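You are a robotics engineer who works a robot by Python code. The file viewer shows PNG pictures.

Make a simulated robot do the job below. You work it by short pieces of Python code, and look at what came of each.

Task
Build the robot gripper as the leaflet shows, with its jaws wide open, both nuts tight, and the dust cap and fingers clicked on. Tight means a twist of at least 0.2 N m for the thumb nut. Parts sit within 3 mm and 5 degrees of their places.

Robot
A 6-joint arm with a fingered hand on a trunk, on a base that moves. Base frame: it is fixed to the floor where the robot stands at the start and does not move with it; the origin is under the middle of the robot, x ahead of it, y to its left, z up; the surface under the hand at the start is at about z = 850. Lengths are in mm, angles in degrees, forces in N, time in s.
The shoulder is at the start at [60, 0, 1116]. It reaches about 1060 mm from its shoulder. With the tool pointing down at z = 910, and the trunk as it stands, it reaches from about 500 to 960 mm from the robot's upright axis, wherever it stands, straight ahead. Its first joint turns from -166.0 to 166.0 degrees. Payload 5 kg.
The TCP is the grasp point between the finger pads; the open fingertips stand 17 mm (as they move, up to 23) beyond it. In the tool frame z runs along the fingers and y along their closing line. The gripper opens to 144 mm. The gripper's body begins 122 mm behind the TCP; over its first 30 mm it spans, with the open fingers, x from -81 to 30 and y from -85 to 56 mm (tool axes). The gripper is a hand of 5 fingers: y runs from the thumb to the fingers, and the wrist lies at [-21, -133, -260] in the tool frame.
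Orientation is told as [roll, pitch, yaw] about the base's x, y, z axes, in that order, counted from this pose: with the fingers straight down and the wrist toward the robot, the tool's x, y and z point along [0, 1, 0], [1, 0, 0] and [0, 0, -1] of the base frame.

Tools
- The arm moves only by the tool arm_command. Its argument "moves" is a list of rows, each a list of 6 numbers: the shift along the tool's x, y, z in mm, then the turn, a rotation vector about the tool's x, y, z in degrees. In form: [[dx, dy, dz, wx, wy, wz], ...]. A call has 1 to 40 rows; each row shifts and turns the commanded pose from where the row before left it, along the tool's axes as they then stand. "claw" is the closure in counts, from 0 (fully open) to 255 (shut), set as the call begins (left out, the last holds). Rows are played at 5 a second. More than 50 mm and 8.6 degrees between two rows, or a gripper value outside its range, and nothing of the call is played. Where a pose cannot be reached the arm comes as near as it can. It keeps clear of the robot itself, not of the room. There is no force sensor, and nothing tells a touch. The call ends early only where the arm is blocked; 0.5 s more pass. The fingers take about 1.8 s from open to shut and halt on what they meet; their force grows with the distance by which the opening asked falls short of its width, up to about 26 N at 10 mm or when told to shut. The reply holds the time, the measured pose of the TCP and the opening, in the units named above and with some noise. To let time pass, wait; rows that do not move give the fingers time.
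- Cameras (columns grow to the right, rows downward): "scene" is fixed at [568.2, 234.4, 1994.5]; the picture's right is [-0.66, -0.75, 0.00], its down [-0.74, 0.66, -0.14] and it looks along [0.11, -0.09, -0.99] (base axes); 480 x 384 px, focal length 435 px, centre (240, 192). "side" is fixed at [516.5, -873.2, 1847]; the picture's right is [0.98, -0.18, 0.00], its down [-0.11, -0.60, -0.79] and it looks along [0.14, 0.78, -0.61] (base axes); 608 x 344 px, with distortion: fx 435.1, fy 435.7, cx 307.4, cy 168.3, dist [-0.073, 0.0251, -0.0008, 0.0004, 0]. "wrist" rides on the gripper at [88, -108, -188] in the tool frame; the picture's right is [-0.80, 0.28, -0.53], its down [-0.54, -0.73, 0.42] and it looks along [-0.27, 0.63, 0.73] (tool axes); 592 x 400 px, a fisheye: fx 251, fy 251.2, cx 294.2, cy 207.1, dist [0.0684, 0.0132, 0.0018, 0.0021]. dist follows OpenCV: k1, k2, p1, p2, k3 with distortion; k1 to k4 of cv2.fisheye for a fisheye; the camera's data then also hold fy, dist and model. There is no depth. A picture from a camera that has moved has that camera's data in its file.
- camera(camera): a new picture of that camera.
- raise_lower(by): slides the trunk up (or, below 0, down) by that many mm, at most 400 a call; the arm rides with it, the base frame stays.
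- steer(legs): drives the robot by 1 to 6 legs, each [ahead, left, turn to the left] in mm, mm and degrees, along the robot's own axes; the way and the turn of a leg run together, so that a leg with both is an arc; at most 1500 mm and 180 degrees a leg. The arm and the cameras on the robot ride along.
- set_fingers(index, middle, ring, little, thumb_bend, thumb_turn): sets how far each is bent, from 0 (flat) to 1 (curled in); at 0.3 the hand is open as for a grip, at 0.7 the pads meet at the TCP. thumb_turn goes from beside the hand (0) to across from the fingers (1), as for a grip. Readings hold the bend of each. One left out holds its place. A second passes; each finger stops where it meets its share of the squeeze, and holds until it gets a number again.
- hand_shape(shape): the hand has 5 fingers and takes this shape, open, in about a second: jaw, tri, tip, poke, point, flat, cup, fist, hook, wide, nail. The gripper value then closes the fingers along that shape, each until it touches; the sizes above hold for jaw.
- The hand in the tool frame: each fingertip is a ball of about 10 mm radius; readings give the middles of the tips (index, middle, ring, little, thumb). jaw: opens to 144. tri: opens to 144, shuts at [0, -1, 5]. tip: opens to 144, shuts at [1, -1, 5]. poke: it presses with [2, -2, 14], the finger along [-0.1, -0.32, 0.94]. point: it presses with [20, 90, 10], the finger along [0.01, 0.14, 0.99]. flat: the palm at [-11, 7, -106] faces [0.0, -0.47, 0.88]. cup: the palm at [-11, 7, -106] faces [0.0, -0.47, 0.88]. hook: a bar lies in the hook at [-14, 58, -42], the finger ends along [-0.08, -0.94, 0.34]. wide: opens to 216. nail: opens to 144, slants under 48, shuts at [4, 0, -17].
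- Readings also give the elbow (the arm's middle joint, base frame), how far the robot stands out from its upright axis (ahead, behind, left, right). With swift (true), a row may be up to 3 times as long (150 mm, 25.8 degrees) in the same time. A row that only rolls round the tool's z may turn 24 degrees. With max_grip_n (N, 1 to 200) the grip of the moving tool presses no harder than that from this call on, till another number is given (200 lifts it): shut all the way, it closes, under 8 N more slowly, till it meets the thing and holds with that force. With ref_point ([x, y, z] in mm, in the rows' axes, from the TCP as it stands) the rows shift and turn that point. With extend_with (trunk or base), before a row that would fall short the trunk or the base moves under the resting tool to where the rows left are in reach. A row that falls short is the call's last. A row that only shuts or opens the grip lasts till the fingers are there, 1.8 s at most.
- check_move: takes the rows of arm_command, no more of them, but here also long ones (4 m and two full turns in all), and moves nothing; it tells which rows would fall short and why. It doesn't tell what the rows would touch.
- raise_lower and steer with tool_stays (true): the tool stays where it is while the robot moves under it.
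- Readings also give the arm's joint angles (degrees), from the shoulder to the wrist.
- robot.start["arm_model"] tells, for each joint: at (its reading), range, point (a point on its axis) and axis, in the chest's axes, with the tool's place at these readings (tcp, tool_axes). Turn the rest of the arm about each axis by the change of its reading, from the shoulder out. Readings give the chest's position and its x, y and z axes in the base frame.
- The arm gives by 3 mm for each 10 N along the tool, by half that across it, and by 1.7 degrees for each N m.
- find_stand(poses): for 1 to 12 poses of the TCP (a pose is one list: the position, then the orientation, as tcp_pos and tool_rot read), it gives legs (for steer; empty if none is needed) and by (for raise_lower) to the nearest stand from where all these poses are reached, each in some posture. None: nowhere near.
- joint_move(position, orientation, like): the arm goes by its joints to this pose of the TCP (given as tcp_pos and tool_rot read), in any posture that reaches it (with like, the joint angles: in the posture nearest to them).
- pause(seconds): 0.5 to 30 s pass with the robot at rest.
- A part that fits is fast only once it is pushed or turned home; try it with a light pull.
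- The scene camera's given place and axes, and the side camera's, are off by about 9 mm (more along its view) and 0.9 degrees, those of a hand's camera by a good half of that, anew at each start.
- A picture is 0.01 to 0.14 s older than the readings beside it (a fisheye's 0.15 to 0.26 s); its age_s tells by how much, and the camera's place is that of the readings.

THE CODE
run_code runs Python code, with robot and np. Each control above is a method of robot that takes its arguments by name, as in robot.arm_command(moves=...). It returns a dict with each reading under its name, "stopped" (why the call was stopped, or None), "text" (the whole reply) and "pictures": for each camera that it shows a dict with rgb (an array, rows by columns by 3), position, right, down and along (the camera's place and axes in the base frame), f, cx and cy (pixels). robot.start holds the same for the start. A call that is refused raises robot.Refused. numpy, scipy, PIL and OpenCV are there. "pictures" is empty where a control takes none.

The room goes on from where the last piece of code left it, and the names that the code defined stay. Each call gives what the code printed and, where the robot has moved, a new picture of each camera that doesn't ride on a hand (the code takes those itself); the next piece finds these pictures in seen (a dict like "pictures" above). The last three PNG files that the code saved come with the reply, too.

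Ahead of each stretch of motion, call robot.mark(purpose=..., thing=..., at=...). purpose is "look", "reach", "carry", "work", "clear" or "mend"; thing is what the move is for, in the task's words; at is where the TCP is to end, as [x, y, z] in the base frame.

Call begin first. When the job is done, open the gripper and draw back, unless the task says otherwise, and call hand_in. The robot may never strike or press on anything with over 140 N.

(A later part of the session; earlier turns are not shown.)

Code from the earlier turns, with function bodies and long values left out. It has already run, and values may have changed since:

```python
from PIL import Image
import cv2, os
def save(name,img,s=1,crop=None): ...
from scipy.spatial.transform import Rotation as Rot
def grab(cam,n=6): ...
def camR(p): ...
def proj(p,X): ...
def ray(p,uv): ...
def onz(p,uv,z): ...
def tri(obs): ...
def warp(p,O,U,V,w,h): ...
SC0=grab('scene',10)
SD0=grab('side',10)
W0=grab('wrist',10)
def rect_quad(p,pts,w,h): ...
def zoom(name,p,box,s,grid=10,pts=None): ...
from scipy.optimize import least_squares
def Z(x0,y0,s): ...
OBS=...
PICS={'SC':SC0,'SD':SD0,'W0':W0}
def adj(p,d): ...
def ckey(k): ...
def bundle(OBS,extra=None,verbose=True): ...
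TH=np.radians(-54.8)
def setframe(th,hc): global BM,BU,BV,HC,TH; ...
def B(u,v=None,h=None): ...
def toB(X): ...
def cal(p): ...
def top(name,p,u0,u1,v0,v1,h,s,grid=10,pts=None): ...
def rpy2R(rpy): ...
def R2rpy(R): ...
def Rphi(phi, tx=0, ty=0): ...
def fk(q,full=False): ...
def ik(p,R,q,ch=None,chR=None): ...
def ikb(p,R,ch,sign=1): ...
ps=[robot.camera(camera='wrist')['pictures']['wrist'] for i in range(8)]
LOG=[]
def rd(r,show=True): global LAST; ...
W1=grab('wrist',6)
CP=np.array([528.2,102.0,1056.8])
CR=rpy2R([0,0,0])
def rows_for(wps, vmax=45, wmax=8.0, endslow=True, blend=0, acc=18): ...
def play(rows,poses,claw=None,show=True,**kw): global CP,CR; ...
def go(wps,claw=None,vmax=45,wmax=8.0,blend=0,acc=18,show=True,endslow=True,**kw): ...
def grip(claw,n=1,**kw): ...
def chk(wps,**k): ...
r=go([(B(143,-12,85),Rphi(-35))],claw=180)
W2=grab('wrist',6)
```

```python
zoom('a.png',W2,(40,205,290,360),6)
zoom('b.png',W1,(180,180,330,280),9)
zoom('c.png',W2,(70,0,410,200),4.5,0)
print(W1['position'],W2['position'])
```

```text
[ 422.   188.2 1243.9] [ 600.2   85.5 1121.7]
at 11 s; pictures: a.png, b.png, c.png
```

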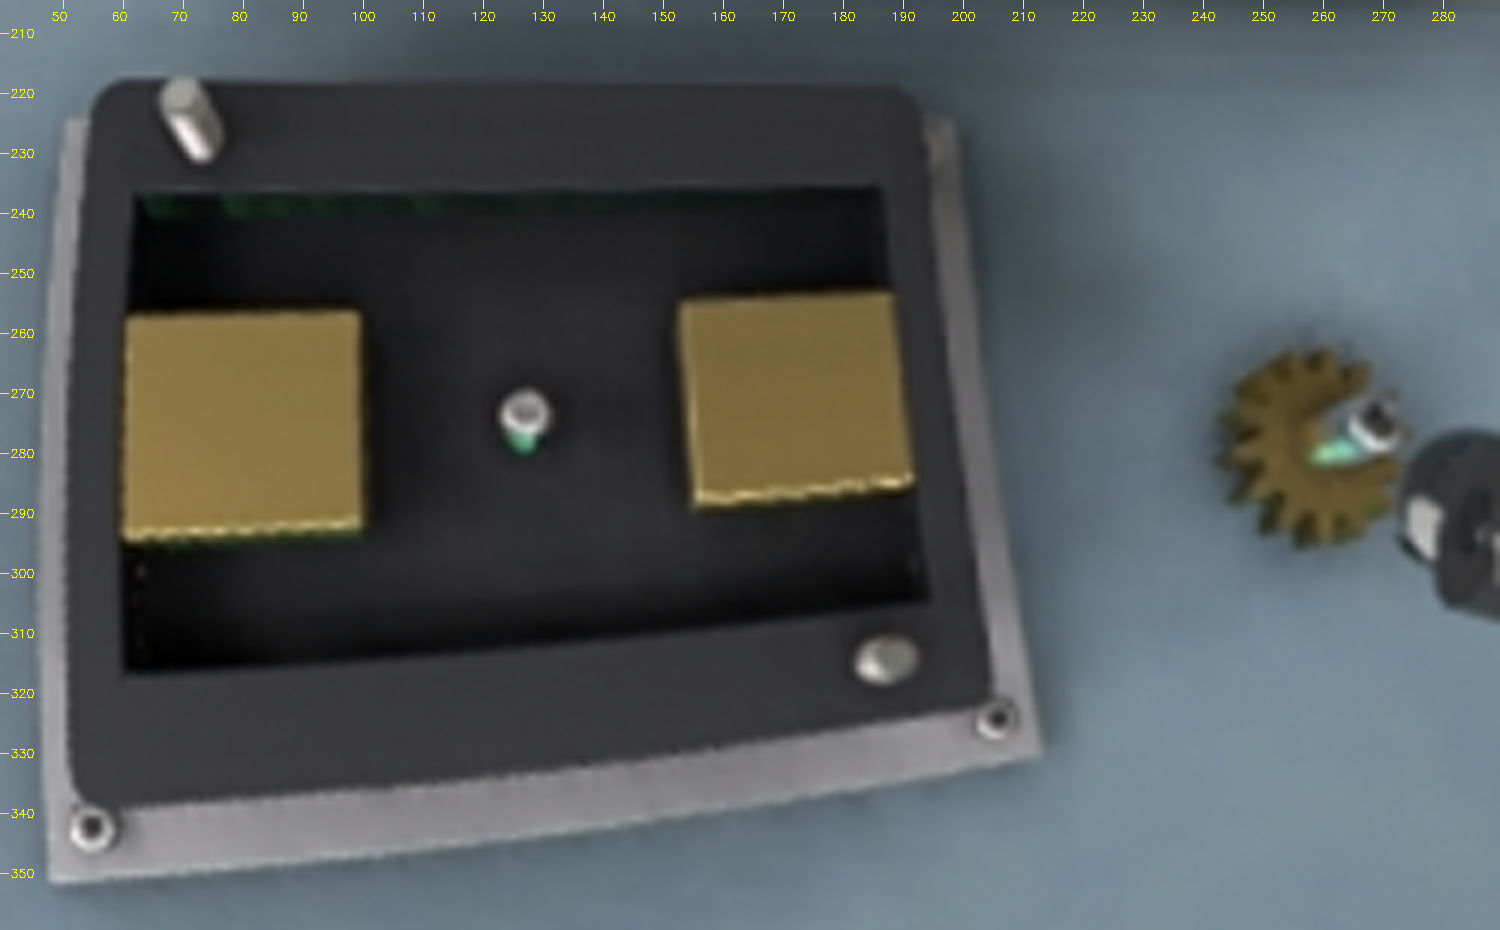

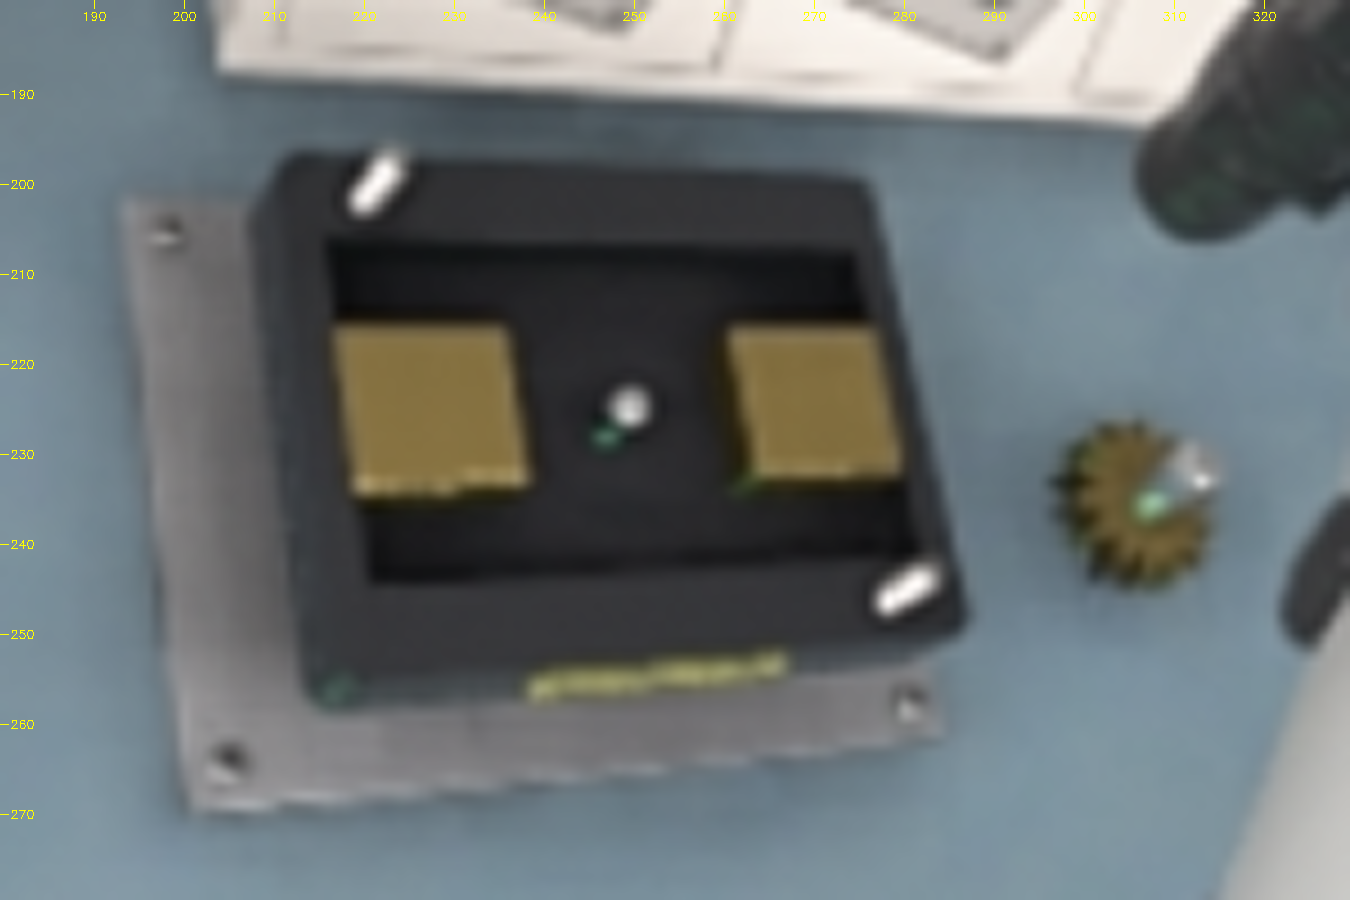

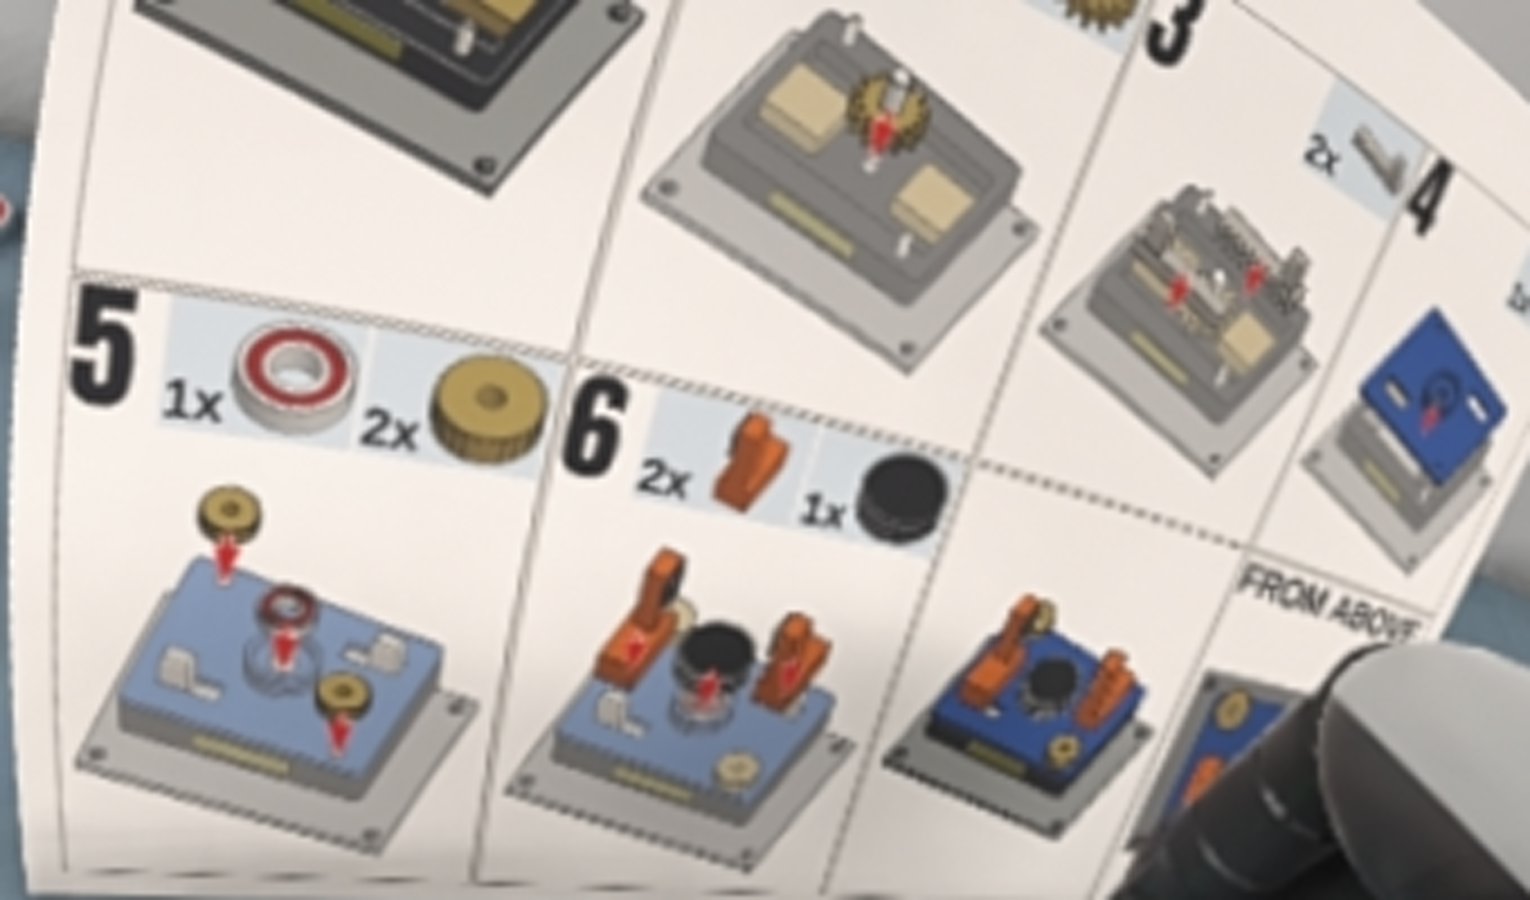

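```python
PICS.update(W1=W1,W2=W2)
w2=Z(40,205,6);w1=Z(180,180,9);w0=Z(40,110,6);sd_=Z(200,130,9)
def add(view,f,d):
    for n,xy in d.items(): OBS.setdefault(n,{})[view]=f(*xy)
add('W2',w2,dict(LTL=(124,315),LTR=(362,310),LBR=(364,529),LBL=(123,541),RTL=(678,300),RTR=(893,291),RBR=(915,486),RBL=(694,508),cTL=(133,193),cTR=(882,185),cBR=(932,603),cBL=(121,675),pin=(526,412),studB=(182,96),studF=(895,657),scrLF=(92,826),scrRF=(998,718),pLF=(49,883),pRF=(1044,756),pLB=(65,118),pinion=(1377,417)))
add('W1',w1,dict(LTL=(332,324),LTR=(509,325),LBR=(531,486),LBL=(354,497),RTL=(726,326),RTR=(874,327),RBR=(904,473),RBL=(754,480),cTL=(326,238),cTR=(856,254),cBR=(921,551),cBL=(370,584),pin=(630,405),studB=(392,160),studF=(927,577),scrLB=(168,229),scrLF=(230,756),scrRF=(911,699),pLB=(118,198),pLF=(190,812),pRF=(947,739),pinion=(1198,465),leafBL=(215,72)))
add('W0',w0,dict(LTL=(950,788),LTR=(1046,786),LBR=(1057,876),LBL=(961,884),RTL=(1167,781),RTR=(1250,778),RBR=(1264,860),RBL=(1180,866)))
add('SD',sd_,dict(LTL=(690,631),LTR=(753,674),LBR=(688,716),LBL=(627,675),RTL=(845,737),RTR=(906,782),RBR=(843,826),RBL=(779,781)))
f25=Z(0,0,2.5)
add('W1',f25,dict(nutA=(355,653),nutB=(335,208),bear=(421,215),covRF=(232,294),covLB=(124,215),leafTL=(637,31),leafTR=(1028,239),leafKL=(499,280)))
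add('W2',f25,dict(leafBL=(191,495),leafTR=(1088,121),bear=(158,116)))
def hmodel(h):
    cx,cy,th,hb,bu0,bu1,bv,hr,cv_,hp,su,sv,hs,qu,qv,hq,pu,pv,hpl=h
    M=dict(LTL=(-bu1,bv,hb),LTR=(-bu0,bv,hb),LBR=(-bu0,-bv,hb),LBL=(-bu1,-bv,hb),RTL=(bu0,bv,hb),RTR=(bu1,bv,hb),RBR=(bu1,-bv,hb),RBL=(bu0,-bv,hb),
      cTL=(-bu1,cv_,hr),cTR=(bu1,cv_,hr),cBR=(bu1,-cv_,hr),cBL=(-bu1,-cv_,hr),pin=(0,0,hp),studB=(-su,sv,hs),studF=(su,-sv,hs),
      scrLB=(-qu,qv,hq),scrLF=(-qu,-qv,hq),scrRB=(qu,qv,hq),scrRF=(qu,-qv,hq),pLF=(-pu,-pv,hpl),pRF=(pu,-pv,hpl),pLB=(-pu,pv,hpl))
    c,s=np.cos(np.radians(th)),np.sin(np.radians(th))
    return {k:np.array([cx+c*u-s*v,cy+s*u+c*v,850+w]) for k,(u,v,w) in M.items()}
H0=np.array([635.2,124,-54.8,46,22,55,15.5,46,32,44,46,40,61,71.5,51.5,5,78,58,3.])
def bundle2(verbose=True):
    hm=hmodel(H0);names=[n for n in OBS if n not in hm and len(OBS[n])>1]
    wv=[k for k in PICS if ckey(k)==2]
    X0=[tri([(PICS[k],uv) for k,uv in OBS[n].items()])[0] for n in names]
    nw=len(wv)
    def un(x):
        D=x[:18].reshape(3,6);h=x[18:37];E=x[37:37+6*nw].reshape(-1,6);X=dict(zip(names,x[37+6*nw:].reshape(-1,3)));X.update(hmodel(h))
        P={k:adj(v,D[ckey(k)]) for k,v in PICS.items()}
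        for k,e in zip(wv,E):P[k]=adj(P[k],e)
        return D,h,E,X,P
    def f(x):
        D,h,E,X,P=un(x);r=[]
        for k in PICS:
            ns=[n for n in X if k in OBS.get(n,{})]
            if ns:r.append(((proj(P[k],np.array([X[n] for n in ns]))-np.array([OBS[n][k] for n in ns]))/0.3).ravel())
        for i,s in enumerate((1,1,.55)):
            r+=[D[i,:3]/(np.array([5,5,9])*s),D[i,3:]/(.55*s)]
        r+=[E[:,:3].ravel()/.5,E[:,3:].ravel()/.12,[(h[18]-3)/3]]
        return np.concatenate(r)
    s=least_squares(f,np.r_[np.zeros(18),H0,np.zeros(6*nw),np.ravel(X0)],loss='soft_l1',f_scale=2)
    D,h,E,X,P=un(s.x)
    C=np.linalg.inv(s.jac.T@s.jac);sd=np.sqrt(np.diag(C))
    if verbose:
        print(np.array2string(D,precision=2),'\nsd wrist',np.array2string(sd[12:18],precision=2));print(np.array2string(E,precision=2))
        print('cx,cy,th,hb,bu0,bu1,bv,hr,cv_,hp,su,sv,hs,qu,qv,hq,pu,pv,hpl\n',np.array2string(h,precision=2))
        for n in X:
            for k,uv in OBS.get(n,{}).items():
                e=proj(P[k],X[n])-uv
                if np.abs(e).max()>.7:print('  res',n,k,e)
    return D,h,E,X,P
D,H0,E,X,PC=bundle2()
setframe(np.radians(H0[2]),[H0[0],H0[1],850])
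for n in X:
    if n not in hmodel(H0):print(n,toB(X[n]))
```

```text
[[ 5.2  -3.92 -2.74 -0.05  0.42 -0.39]
 [ 1.13 -0.38  1.25 -0.38  0.29  0.09]
 [-1.07 -1.01 -3.78 -0.75  0.34  0.06]] 
sd wrist [2.36 2.45 3.04 0.14 0.12 0.16]
[[ 0.35  0.27  0.06 -0.18  0.14 -0.01]
 [-0.24 -0.03 -0.01 -0.03 -0.02  0.03]
 [-0.13 -0.28 -0.09  0.11 -0.06 -0.01]]
cx,cy,th,hb,bu0,bu1,bv,hr,cv_,hp,su,sv,hs,qu,qv,hq,pu,pv,hpl
 [631.21 118.9  -55.08  44.89  22.54  55.09  15.2   45.31  31.98  44.07  45.81  40.06  59.78  71.54  51.4    5.19  79.56  59.45   1.71]
  res leafBL SD [0.1 0.7]
nutA [-168.9  -42.    12.5]
nutB [-203.3  319.1   12.7]
bear [-130.3  336.8    5.2]
cap [-305.7  -46.8   10.9]
pinion [143.1 -11.2  29.7]
covRF [-268.3  223.3    0.9]
covLB [-367.8  293.6    0.4]
leafBL [-57.   90.   -0.2]
leafKL [-57.  280.5  -1.9]
leafTL [-56.8 239.8 260. ]
leafTR [361.  240.1 261.6]
leafBR [364.2  91.2   2.9]
fin2top [357.8 357.7  59.9]
fin1top [-135.9  154.9   62.5]
rack1peg [-198.8  164.7   31.7]
rack2peg [-133.5  271.    32.3]
at 11 s; pictures: none, as the robot has not moved
```

```python
# nominal mount from several readings
def mount_of(p,r):
    R=rpy2R(r['tool_rot']);return R.T@(p['position']-np.array(r['tcp_pos'])),camR(p)@R
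ms=[mount_of(W0,robot.start),mount_of(W1,LOG[1]),mount_of(W2,LOG[2])]
for m in ms:print(np.array2string(m[0],precision=2),np.array2string(m[1].ravel(),precision=4))
MT=np.mean([m[0] for m in ms],0);u_,s_,vt_=np.linalg.svd(np.mean([m[1] for m in ms],0));MR=u_@vt_
def toolcam(p,Dw=None):
    q=dict(p);q['position']=MT;q['right'],q['down'],q['along']=MR
    return adj(q,D[2] if Dw is None else Dw)
def ballpts(q,c,r=10,n=40):
    c=np.array(c,float);d=c-q['position'];L=np.linalg.norm(d);d/=L
    a=np.cross(d,[0,0,1]);a/=np.linalg.norm(a);b=np.cross(d,a);t=np.linspace(0,2*np.pi,n,endpoint=False)
    return proj(q,c+r*(np.cos(t)[:,None]*a+np.sin(t)[:,None]*b))
def tipsov(p,r,box,s,Dw=None):
    q=toolcam(p,Dw);return zoom(None,p,box,s,10,np.vstack([ballpts(q,r['fingertips'][i]) for i in (0,4)]))
def gam(p,g=.6):
    q=dict(p);q['rgb']=255*(p['rgb']/255)**g;return q
save('a.png',tipsov(gam(W2),LOG[2],(255,205,335,315),10))
save('b.png',np.hstack([tipsov(gam(W1),LOG[1],(290,165,350,225),11),tipsov(gam(W1),LOG[1],(240,305,300,365),11)]))
```

```text
[  88.   -105.83 -186.72] [-0.7961  0.2847 -0.534  -0.5438 -0.7238  0.4248 -0.2656  0.6286  0.731 ]
[  85.5  -106.58 -187.28] [-0.7953  0.2855 -0.5348 -0.5445 -0.7242  0.4231 -0.2665  0.6277  0.7314]
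[  86.2  -108.95 -186.92] [-0.7963  0.2816 -0.5354 -0.5421 -0.7249  0.4251 -0.2684  0.6287  0.7299]
at 11 s; pictures: a.png, b.png
```

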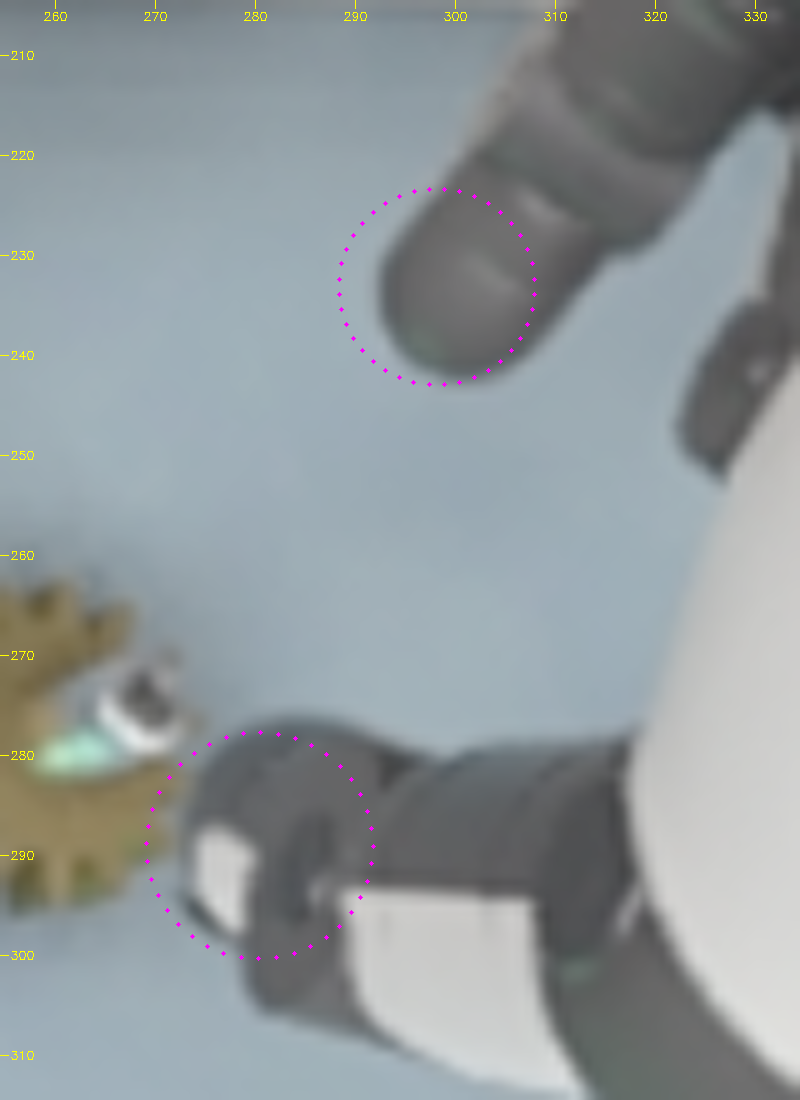

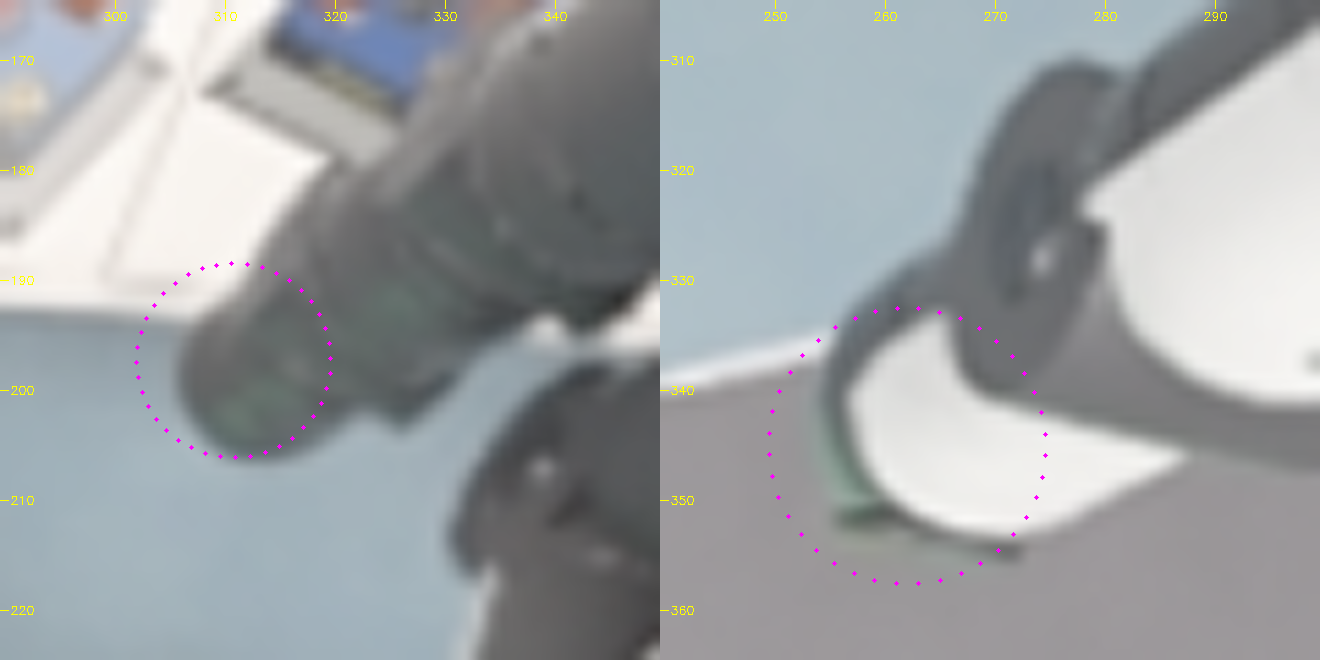

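```python
MT=np.array([88.,-108,-188])
TIPOBS=[([0.4,30.8,6.1],(301.0,234.0),.8),([0.9,80.6,3.9],(313.4,198.8),.8),([-0.2,-32.0,4.4],(283.5,287.5),1.5),([-0.4,-83.1,3.1],(264.5,342.5),2)]
VIEWR={'W0':robot.start,'W1':LOG[1],'W2':LOG[2]}
def from_tcp(p,pos,R):
    q=dict(p);q['position']=np.array(pos)+R@MT;q['right'],q['down'],q['along']=MR@R.T;return q
def fuse(p,r):
    # average the picture's own camera place with the one from the TCP reading
    q=from_tcp(p,r['tcp_pos'],rpy2R(r['tool_rot']));o=dict(p)
    for k in ('position','right','down','along'):o[k]=(np.array(p[k])+q[k])/2
    return o
for k in VIEWR:PICS[k]=fuse(globals()[k],VIEWR[k])
def bundle2(verbose=True):
    hm=hmodel(H0);names=[n for n in OBS if n not in hm and len(OBS[n])>1]
    wv=[k for k in PICS if ckey(k)==2]
    X0=[tri([(PICS[k],uv) for k,uv in OBS[n].items()])[0] for n in names]
    nw=len(wv)
    def un(x):
        D=x[:18].reshape(3,6);h=x[18:37];E=x[37:37+6*nw].reshape(-1,6);X=dict(zip(names,x[37+6*nw:].reshape(-1,3)));X.update(hmodel(h))
        P={k:adj(v,D[ckey(k)]) for k,v in PICS.items()}
        for k,e in zip(wv,E):P[k]=adj(P[k],e)
        return D,h,E,X,P
    def f(x):
        D,h,E,X,P=un(x);r=[]
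        for k in PICS:
            ns=[n for n in X if k in OBS.get(n,{})]
            if ns:r.append(((proj(P[k],np.array([X[n] for n in ns]))-np.array([OBS[n][k] for n in ns]))/0.3).ravel())
        for i,s in enumerate((1,1,.55)):
            r+=[D[i,:3]/(np.array([5,5,9])*s),D[i,3:]/(.55*s)]
        r+=[E[:,:3].ravel()/.6,E[:,3:].ravel()/.12,[(h[18]-3)/3]]
        q=toolcam(W0,D[2])
        for c,uv,s in TIPOBS:r.append((proj(q,np.array(c))-uv)/s)
        return np.concatenate(r)
    s=least_squares(f,np.r_[np.zeros(18),H0,np.zeros(6*nw),np.ravel(X0)],loss='soft_l1',f_scale=2)
    D,h,E,X,P=un(s.x)
    C=np.linalg.inv(s.jac.T@s.jac);sd=np.sqrt(np.diag(C))
    if verbose:
        print(np.array2string(D,precision=2),'\nsd wrist',np.array2string(sd[12:18],precision=2));print(np.array2string(E,precision=2))
        print('cx,cy,th,hb,bu0,bu1,bv,hr,cv_,hp,su,sv,hs,qu,qv,hq,pu,pv,hpl\n',np.array2string(h,precision=2))
        q=toolcam(W0,D[2]);print('tips',[proj(q,np.array(c))-uv for c,uv,s in TIPOBS])
        for n in X:
            for k,uv in OBS.get(n,{}).items():
                e=proj(P[k],X[n])-uv
                if np.abs(e).max()>.7:print('  res',n,k,e)
    return D,h,E,X,P
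D,H0,E,X,PC=bundle2()
setframe(np.radians(H0[2]),[H0[0],H0[1],850])
for n in X:
    if n not in hmodel(H0):print(n,toB(X[n]))
print('cmd',toB(CP))
def topc(name,q,u0,u1,v0,v1,h,s,grid=10,pts=None,g=1):
    im=warp(q,B(u0,v1,h),BU/s,-BV/s,int((u1-u0)*s),int((v1-v0)*s))
    im=(255*(im/255)**g).astype(np.uint8).copy()
    if grid:
        for u in range(int(np.ceil(u0/grid))*grid,int(u1),grid):
            x=int(round((u-u0)*s));cv2.line(im,(x,0),(x,8),(255,255,0),1);cv2.putText(im,str(u),(x-12,20),0,.4,(255,255,0),1)
            for v in range(int(np.ceil(v0/grid))*grid,int(v1),grid):
                cv2.circle(im,(x,int(round((v1-v)*s))),1,(255,255,0),-1)
        for v in range(int(np.ceil(v0/grid))*grid,int(v1),grid):
            y=int(round((v1-v)*s));cv2.line(im,(0,y),(8,y),(255,255,0),1);cv2.putText(im,str(v),(10,y+4),0,.4,(255,255,0),1)
    if pts is not None:
        for u,v in pts: cv2.circle(im,(int(round((u-u0)*s)),int(round((v1-v)*s))),2,(255,0,255),-1)
    if name: Image.fromarray(im).save(name)
    return im
save('a.png',np.hstack([topc(None,PC[k],115,175,-40,20,10,9,10,g=.8) for k in ('W2','W1','SC')]))
save('b.png',np.vstack([topc(None,PC[k],-275,-170,135,195,10,9,10) for k in ('W1','SC')]))
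save('c.png',np.hstack([topc(None,PC[k],-205,-110,220,310,10,8,10) for k in ('W1','W2')]))
```

```text
[[ 5.05 -1.35 -6.68 -0.09  0.34 -0.54]
 [ 1.3  -1.44 -0.21 -0.31  0.19 -0.04]
 [-2.74 -0.85 -6.17 -0.6   0.26 -0.02]] 
sd wrist [0.71 0.87 2.1  0.14 0.12 0.16]
[[ 0.24  0.14  0.09 -0.11  0.09  0.  ]
 [ 0.02  0.09  0.   -0.05  0.   -0.01]
 [-0.31 -0.27 -0.09  0.07 -0.02  0.03]]
cx,cy,th,hb,bu0,bu1,bv,hr,cv_,hp,su,sv,hs,qu,qv,hq,pu,pv,hpl
 [629.66 122.25 -54.92  45.35  22.62  55.28  15.26  45.78  32.1   44.52  45.96  40.2   60.27  71.74  51.55   5.6   79.8   59.62   2.17]
tips [array([-0.2, -0.2]), array([-0.4, -0.4]), array([0.2, 1.2]), array([1.3, 1.1])]
  res leafBL SD [0.1 0.7]
  res LBL W0 [ 0.1 -0.7]
nutA [-169.4  -42.1   12.9]
nutB [-203.9  320.    13.6]
bear [-130.7  337.6    6.2]
cap [-306.5  -47.    11.3]
pinion [143.5 -11.2  30.2]
covRF [-269.1  223.9    1.5]
covLB [-368.9  294.5    1.1]
leafBL [-57.2  90.3   0.4]
leafKL [-57.2 281.3  -1. ]
leafTL [-56.9 240.2 261.3]
leafTR [362.  240.5 263. ]
leafBR [365.   91.5   3.2]
fin2top [358.6 358.6  60.7]
fin1top [-136.2  155.2   63.3]
rack1peg [-199.3  165.1   32.4]
rack2peg [-133.9  271.6   33.3]
cmd [144.8  -6.1  85. ]
at 11 s; pictures: a.png, b.png, c.png
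```

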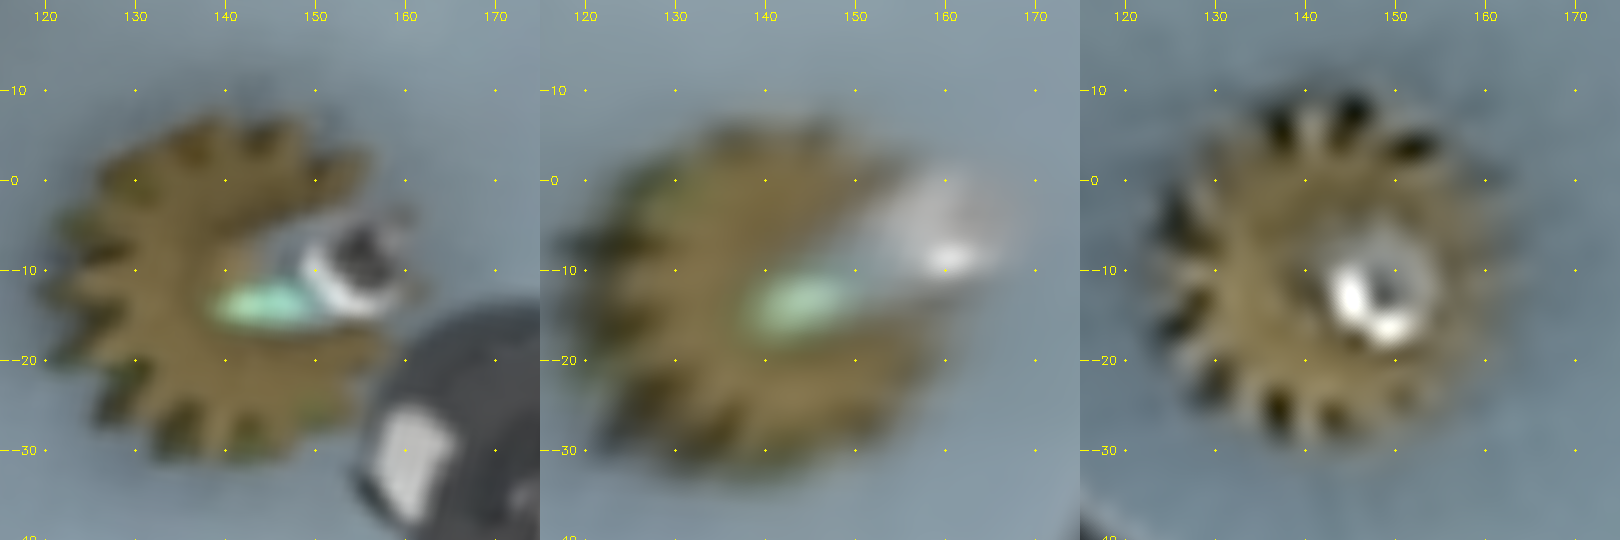

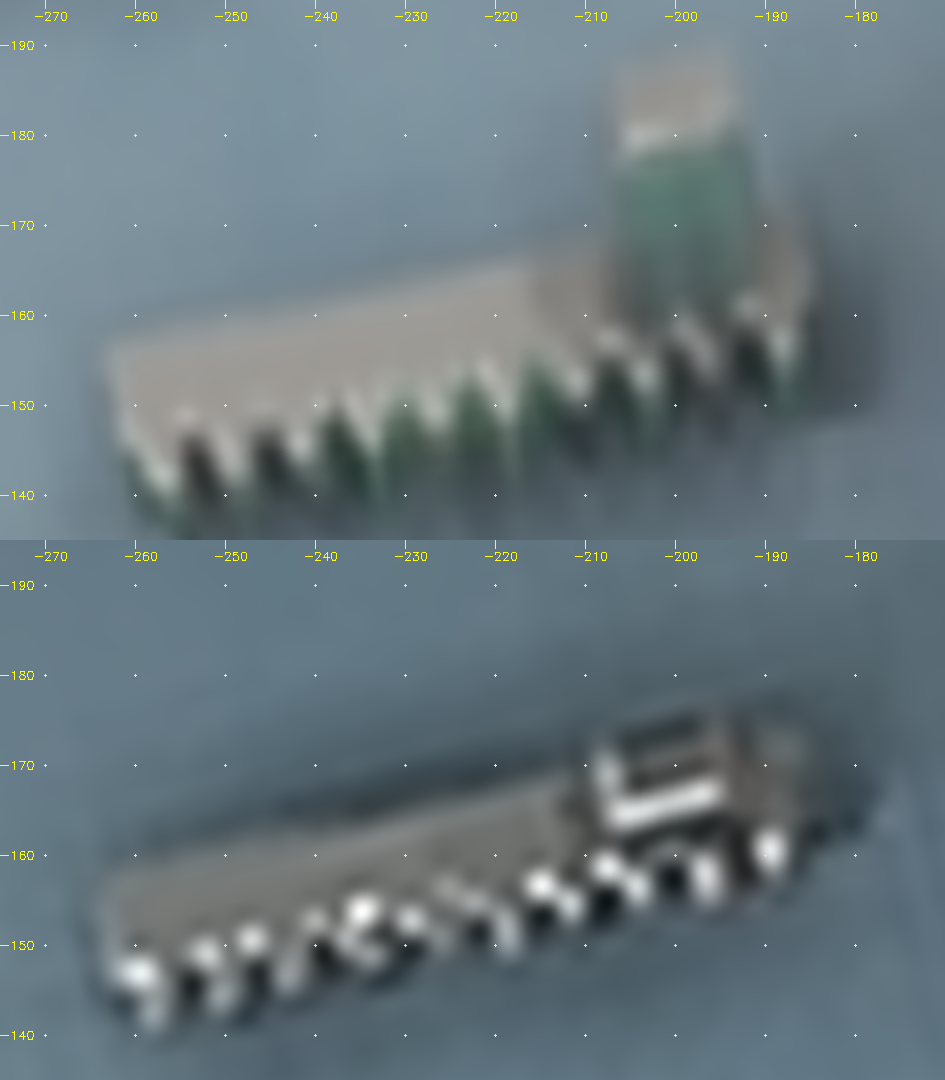

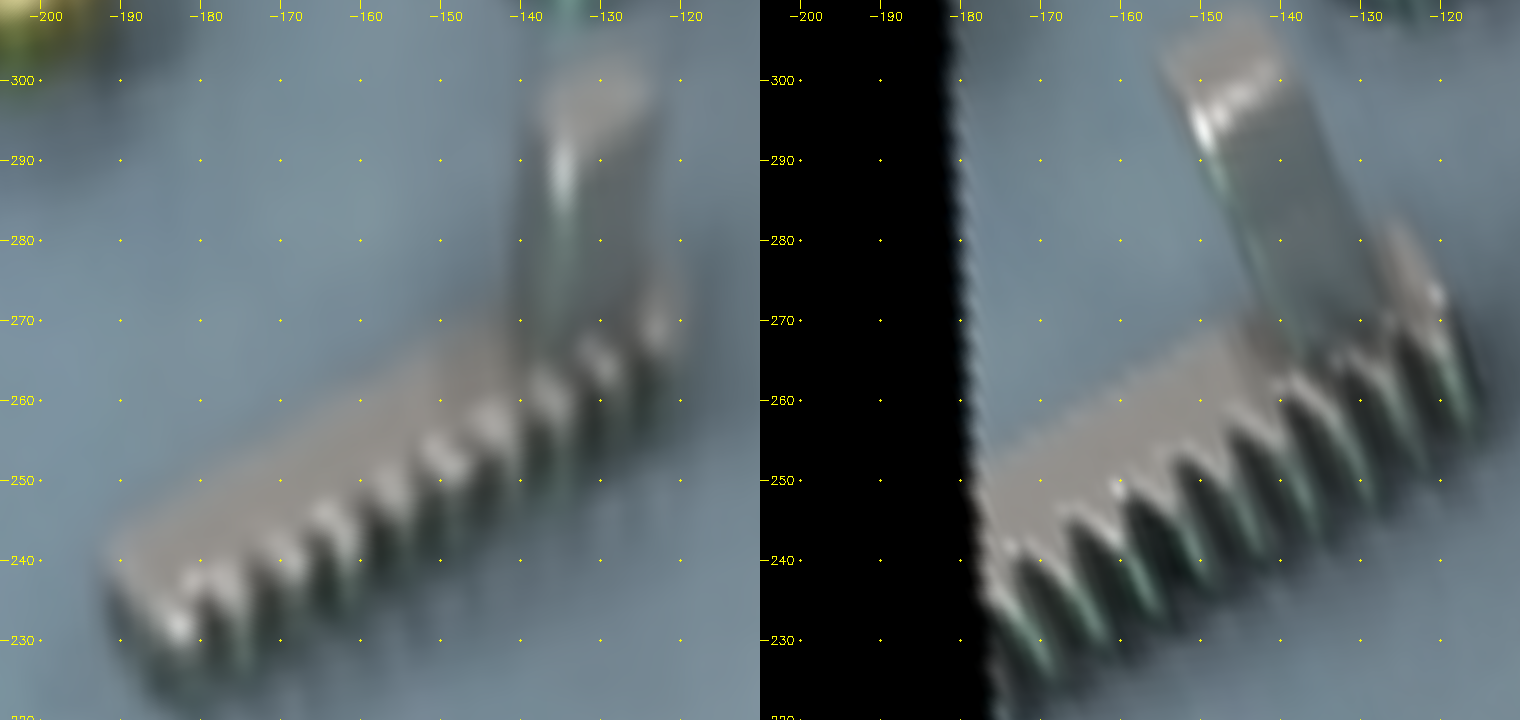

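```python
def look(name,n=5):
    p=grab('wrist',n);globals()[name]=p;VIEWR[name]=LOG[-1]
    q=cal(fuse(p,LOG[-1]));q['cmd']=(CP.copy(),CR.copy());q['rd']=LOG[-1];PC[name]=q;return q
def at(u,v,h,R,off=(0,-.6,0)): return (B(u,v,h)-R@np.array(off,float),R)
R=Rphi(-35)
robot.mark(purpose='reach',thing='pinion',at=B(143.5,-11.2,28).tolist())
r=go([at(143.5,-11.2,60,R),at(143.5,-11.2,28,R)],claw=205,vmax=20,acc=8,blend=8)
print(r['fingertips'])
q=look('W3');print(mount_of(W3,r)[0])
zoom('a.png',gam(q,.8),(240,210,340,310),10,10,proj(q,np.array([B(143.5,-11.2,h) for h in (10,30.2)])))
zoom('b.png',grab('side',4),(280,190,370,270),10)
```

```text
t 12.2 B [145.4 -10.4  27.7] phi -35.1 rp [0.0, 0.2] w 29.4 q [2.7, 16.6, 0.0, 104.1, -2.3, 26.0, -12.7] stop None
   err(B) meas-cmd [ 1.5  0.3 -0.3] rot(tool) [0.2 0.  0.1]
[[1.4, 22.8, 5.0], [-11.7, -5.1, -66.8], [-34.9, -9.0, -77.9], [-52.7, -11.2, -87.4], [-0.3, -25.4, 3.9]]
[  87.1 -109.3 -187.2]
at 12 s; pictures: scene, side, a.png, b.png
```

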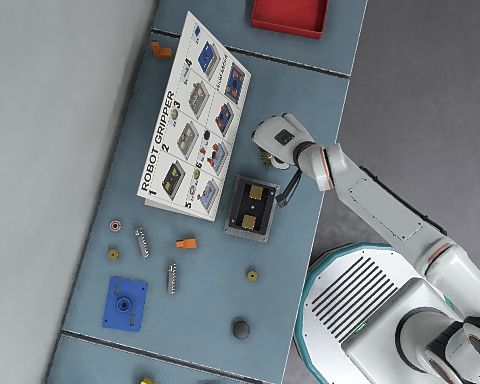

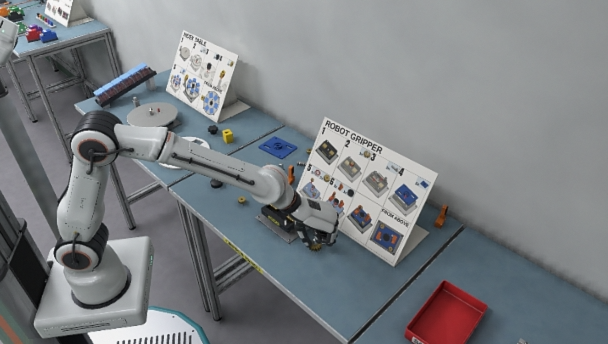

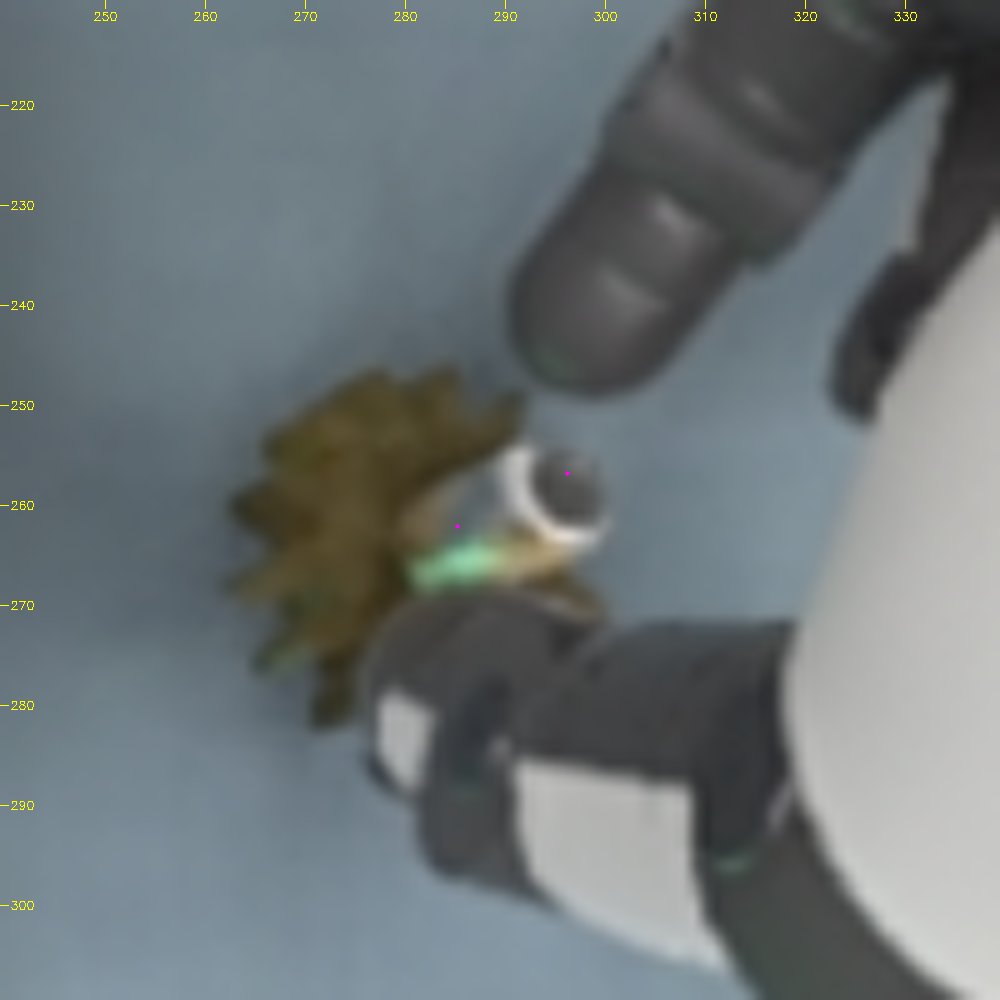

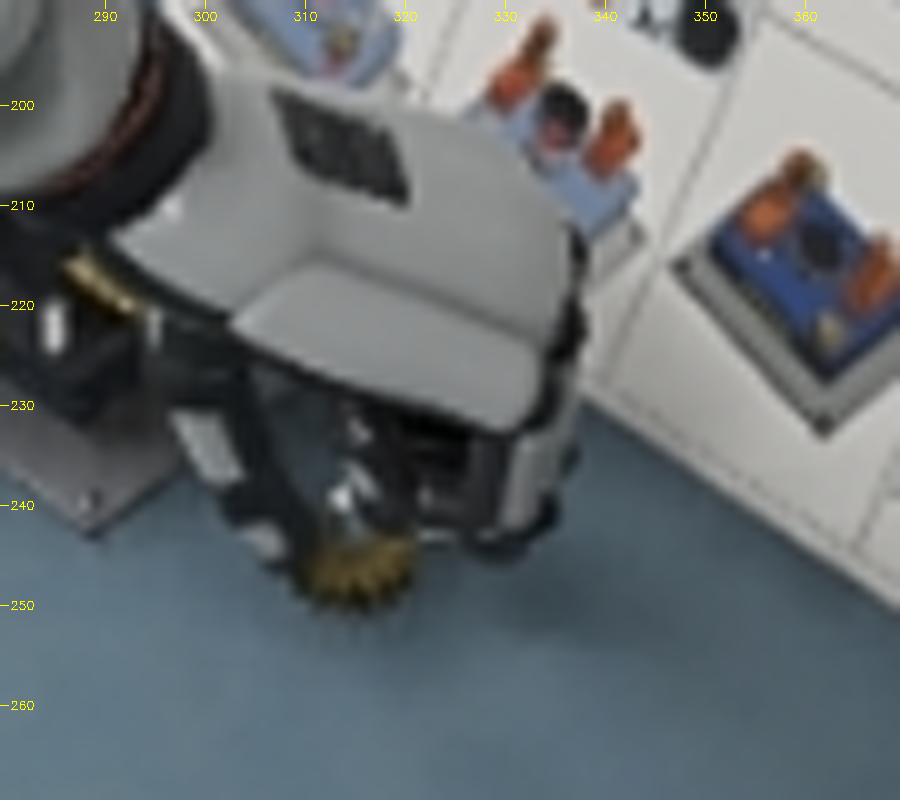

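```python
TC=toolcam(W0)
for z in (-4,-2.5,-1): print(z,onz(TC,(295.6,258.6),z))
print('tips px',proj(TC,np.array([LAST['fingertips'][0],LAST['fingertips'][4]])))
save('a.png',W3['rgb'],2.5)
```

```text
-4 [ 2.1 -3.6 -4. ]
-2.5 [ 1.4 -2.7 -2.5]
-1 [ 0.6 -1.9 -1. ]
tips px [[298.6 239.2]
 [286.3 282.2]]
at 12 s; pictures: a.png
```

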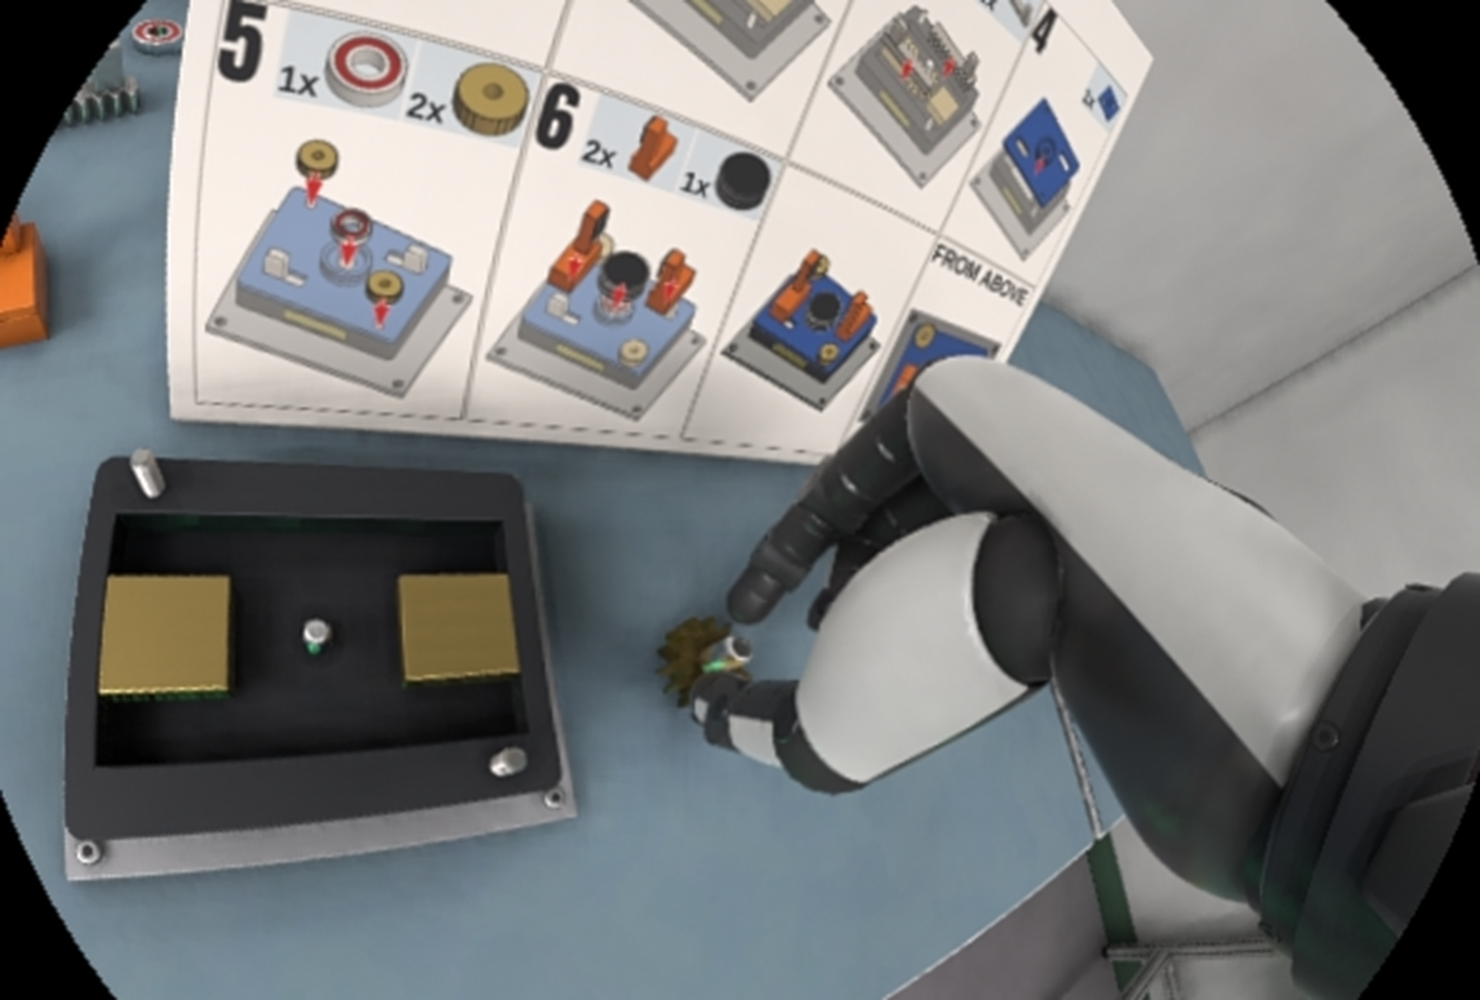

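```python
def shift(d,claw=None,n=1,**kw):
    p=CP+CR@np.array(d,float);rows=[list(np.r_[d,0,0,0])]+[[0]*6]*(n-1)
    r=play([[float(x) for x in w] for w in rows],[(p,CR)]*n,claw,**kw);print('   tips',r['fingertips'][0],r['fingertips'][4]);return r
r=shift([.7,-1.2,0],claw=255,n=3,max_grip_n=14)
q=look('W4')
zoom('a.png',gam(q,.8),(240,210,340,310),10,10)
```

```text
t 13.2 B [144.5 -11.8  27.2] phi -35.1 rp [0.0, 0.2] w 16.2 q [2.6, 16.3, 0.0, 104.4, -2.4, 25.8, -12.5] stop None
   err(B) meas-cmd [ 1.9 -0.5 -0.8] rot(tool) [0.2 0.  0.1]
   tips [1.2, 15.3, 6.0] [-0.6, -20.4, 3.9]
at 13 s; pictures: scene, side, a.png
```

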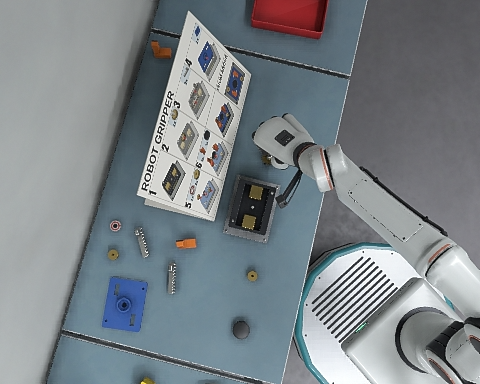

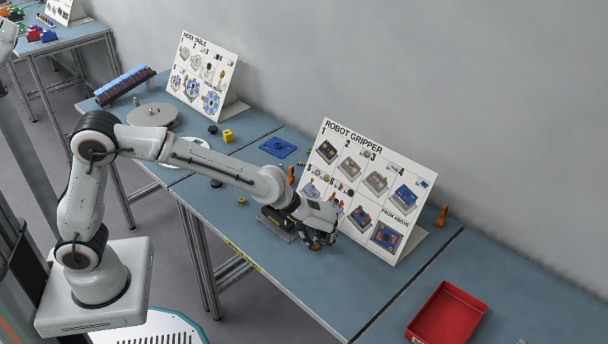

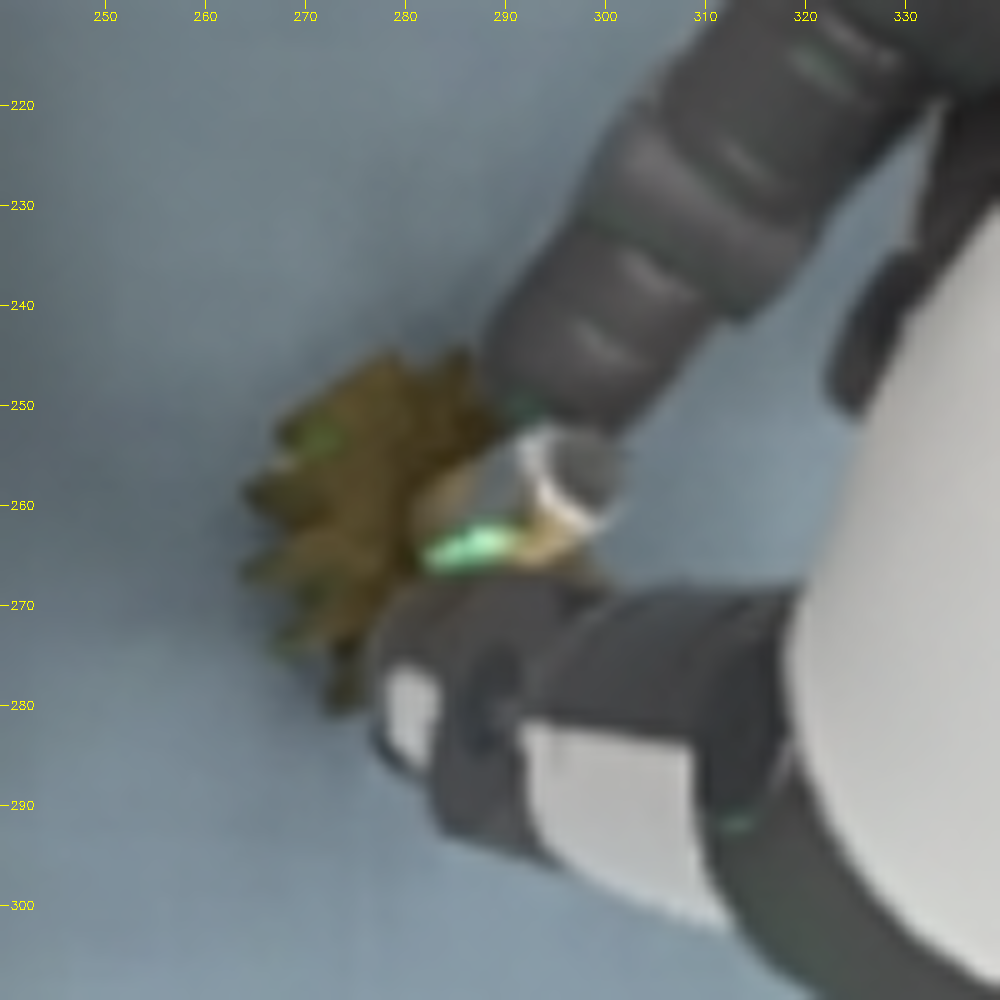

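```python
robot.mark(purpose='carry',thing='pinion',at=B(0,0,62).tolist())
p0=toB(CP)
r=go([(B(p0[0],p0[1],50),CR)],vmax=12,acc=6)
print(r['fingertips'])
q=look('W5')
save('a.png',np.hstack([zoom(None,gam(PC[k],.8),(250,220,320,300),10,10) for k in ('W4','W5')]))
zoom('b.png',grab('side',4),(280,190,370,270),10)
```

```text
t 14.6 B [143.1 -11.4  48.9] phi -35.1 rp [-0.1, 0.2] w 15.3 q [2.5, 14.8, 0.0, 103.1, -3.9, 29.1, -12.6] stop None
   err(B) meas-cmd [ 0.5 -0.1 -1.1] rot(tool) [ 0.2 -0.1  0.1]
[[2.2, 14.7, 5.2], [-11.2, -4.7, -79.9], [-35.4, -8.8, -91.8], [-52.1, -7.6, -99.1], [-0.6, -20.4, 3.9]]
at 15 s; pictures: scene, side, a.png, b.png
```

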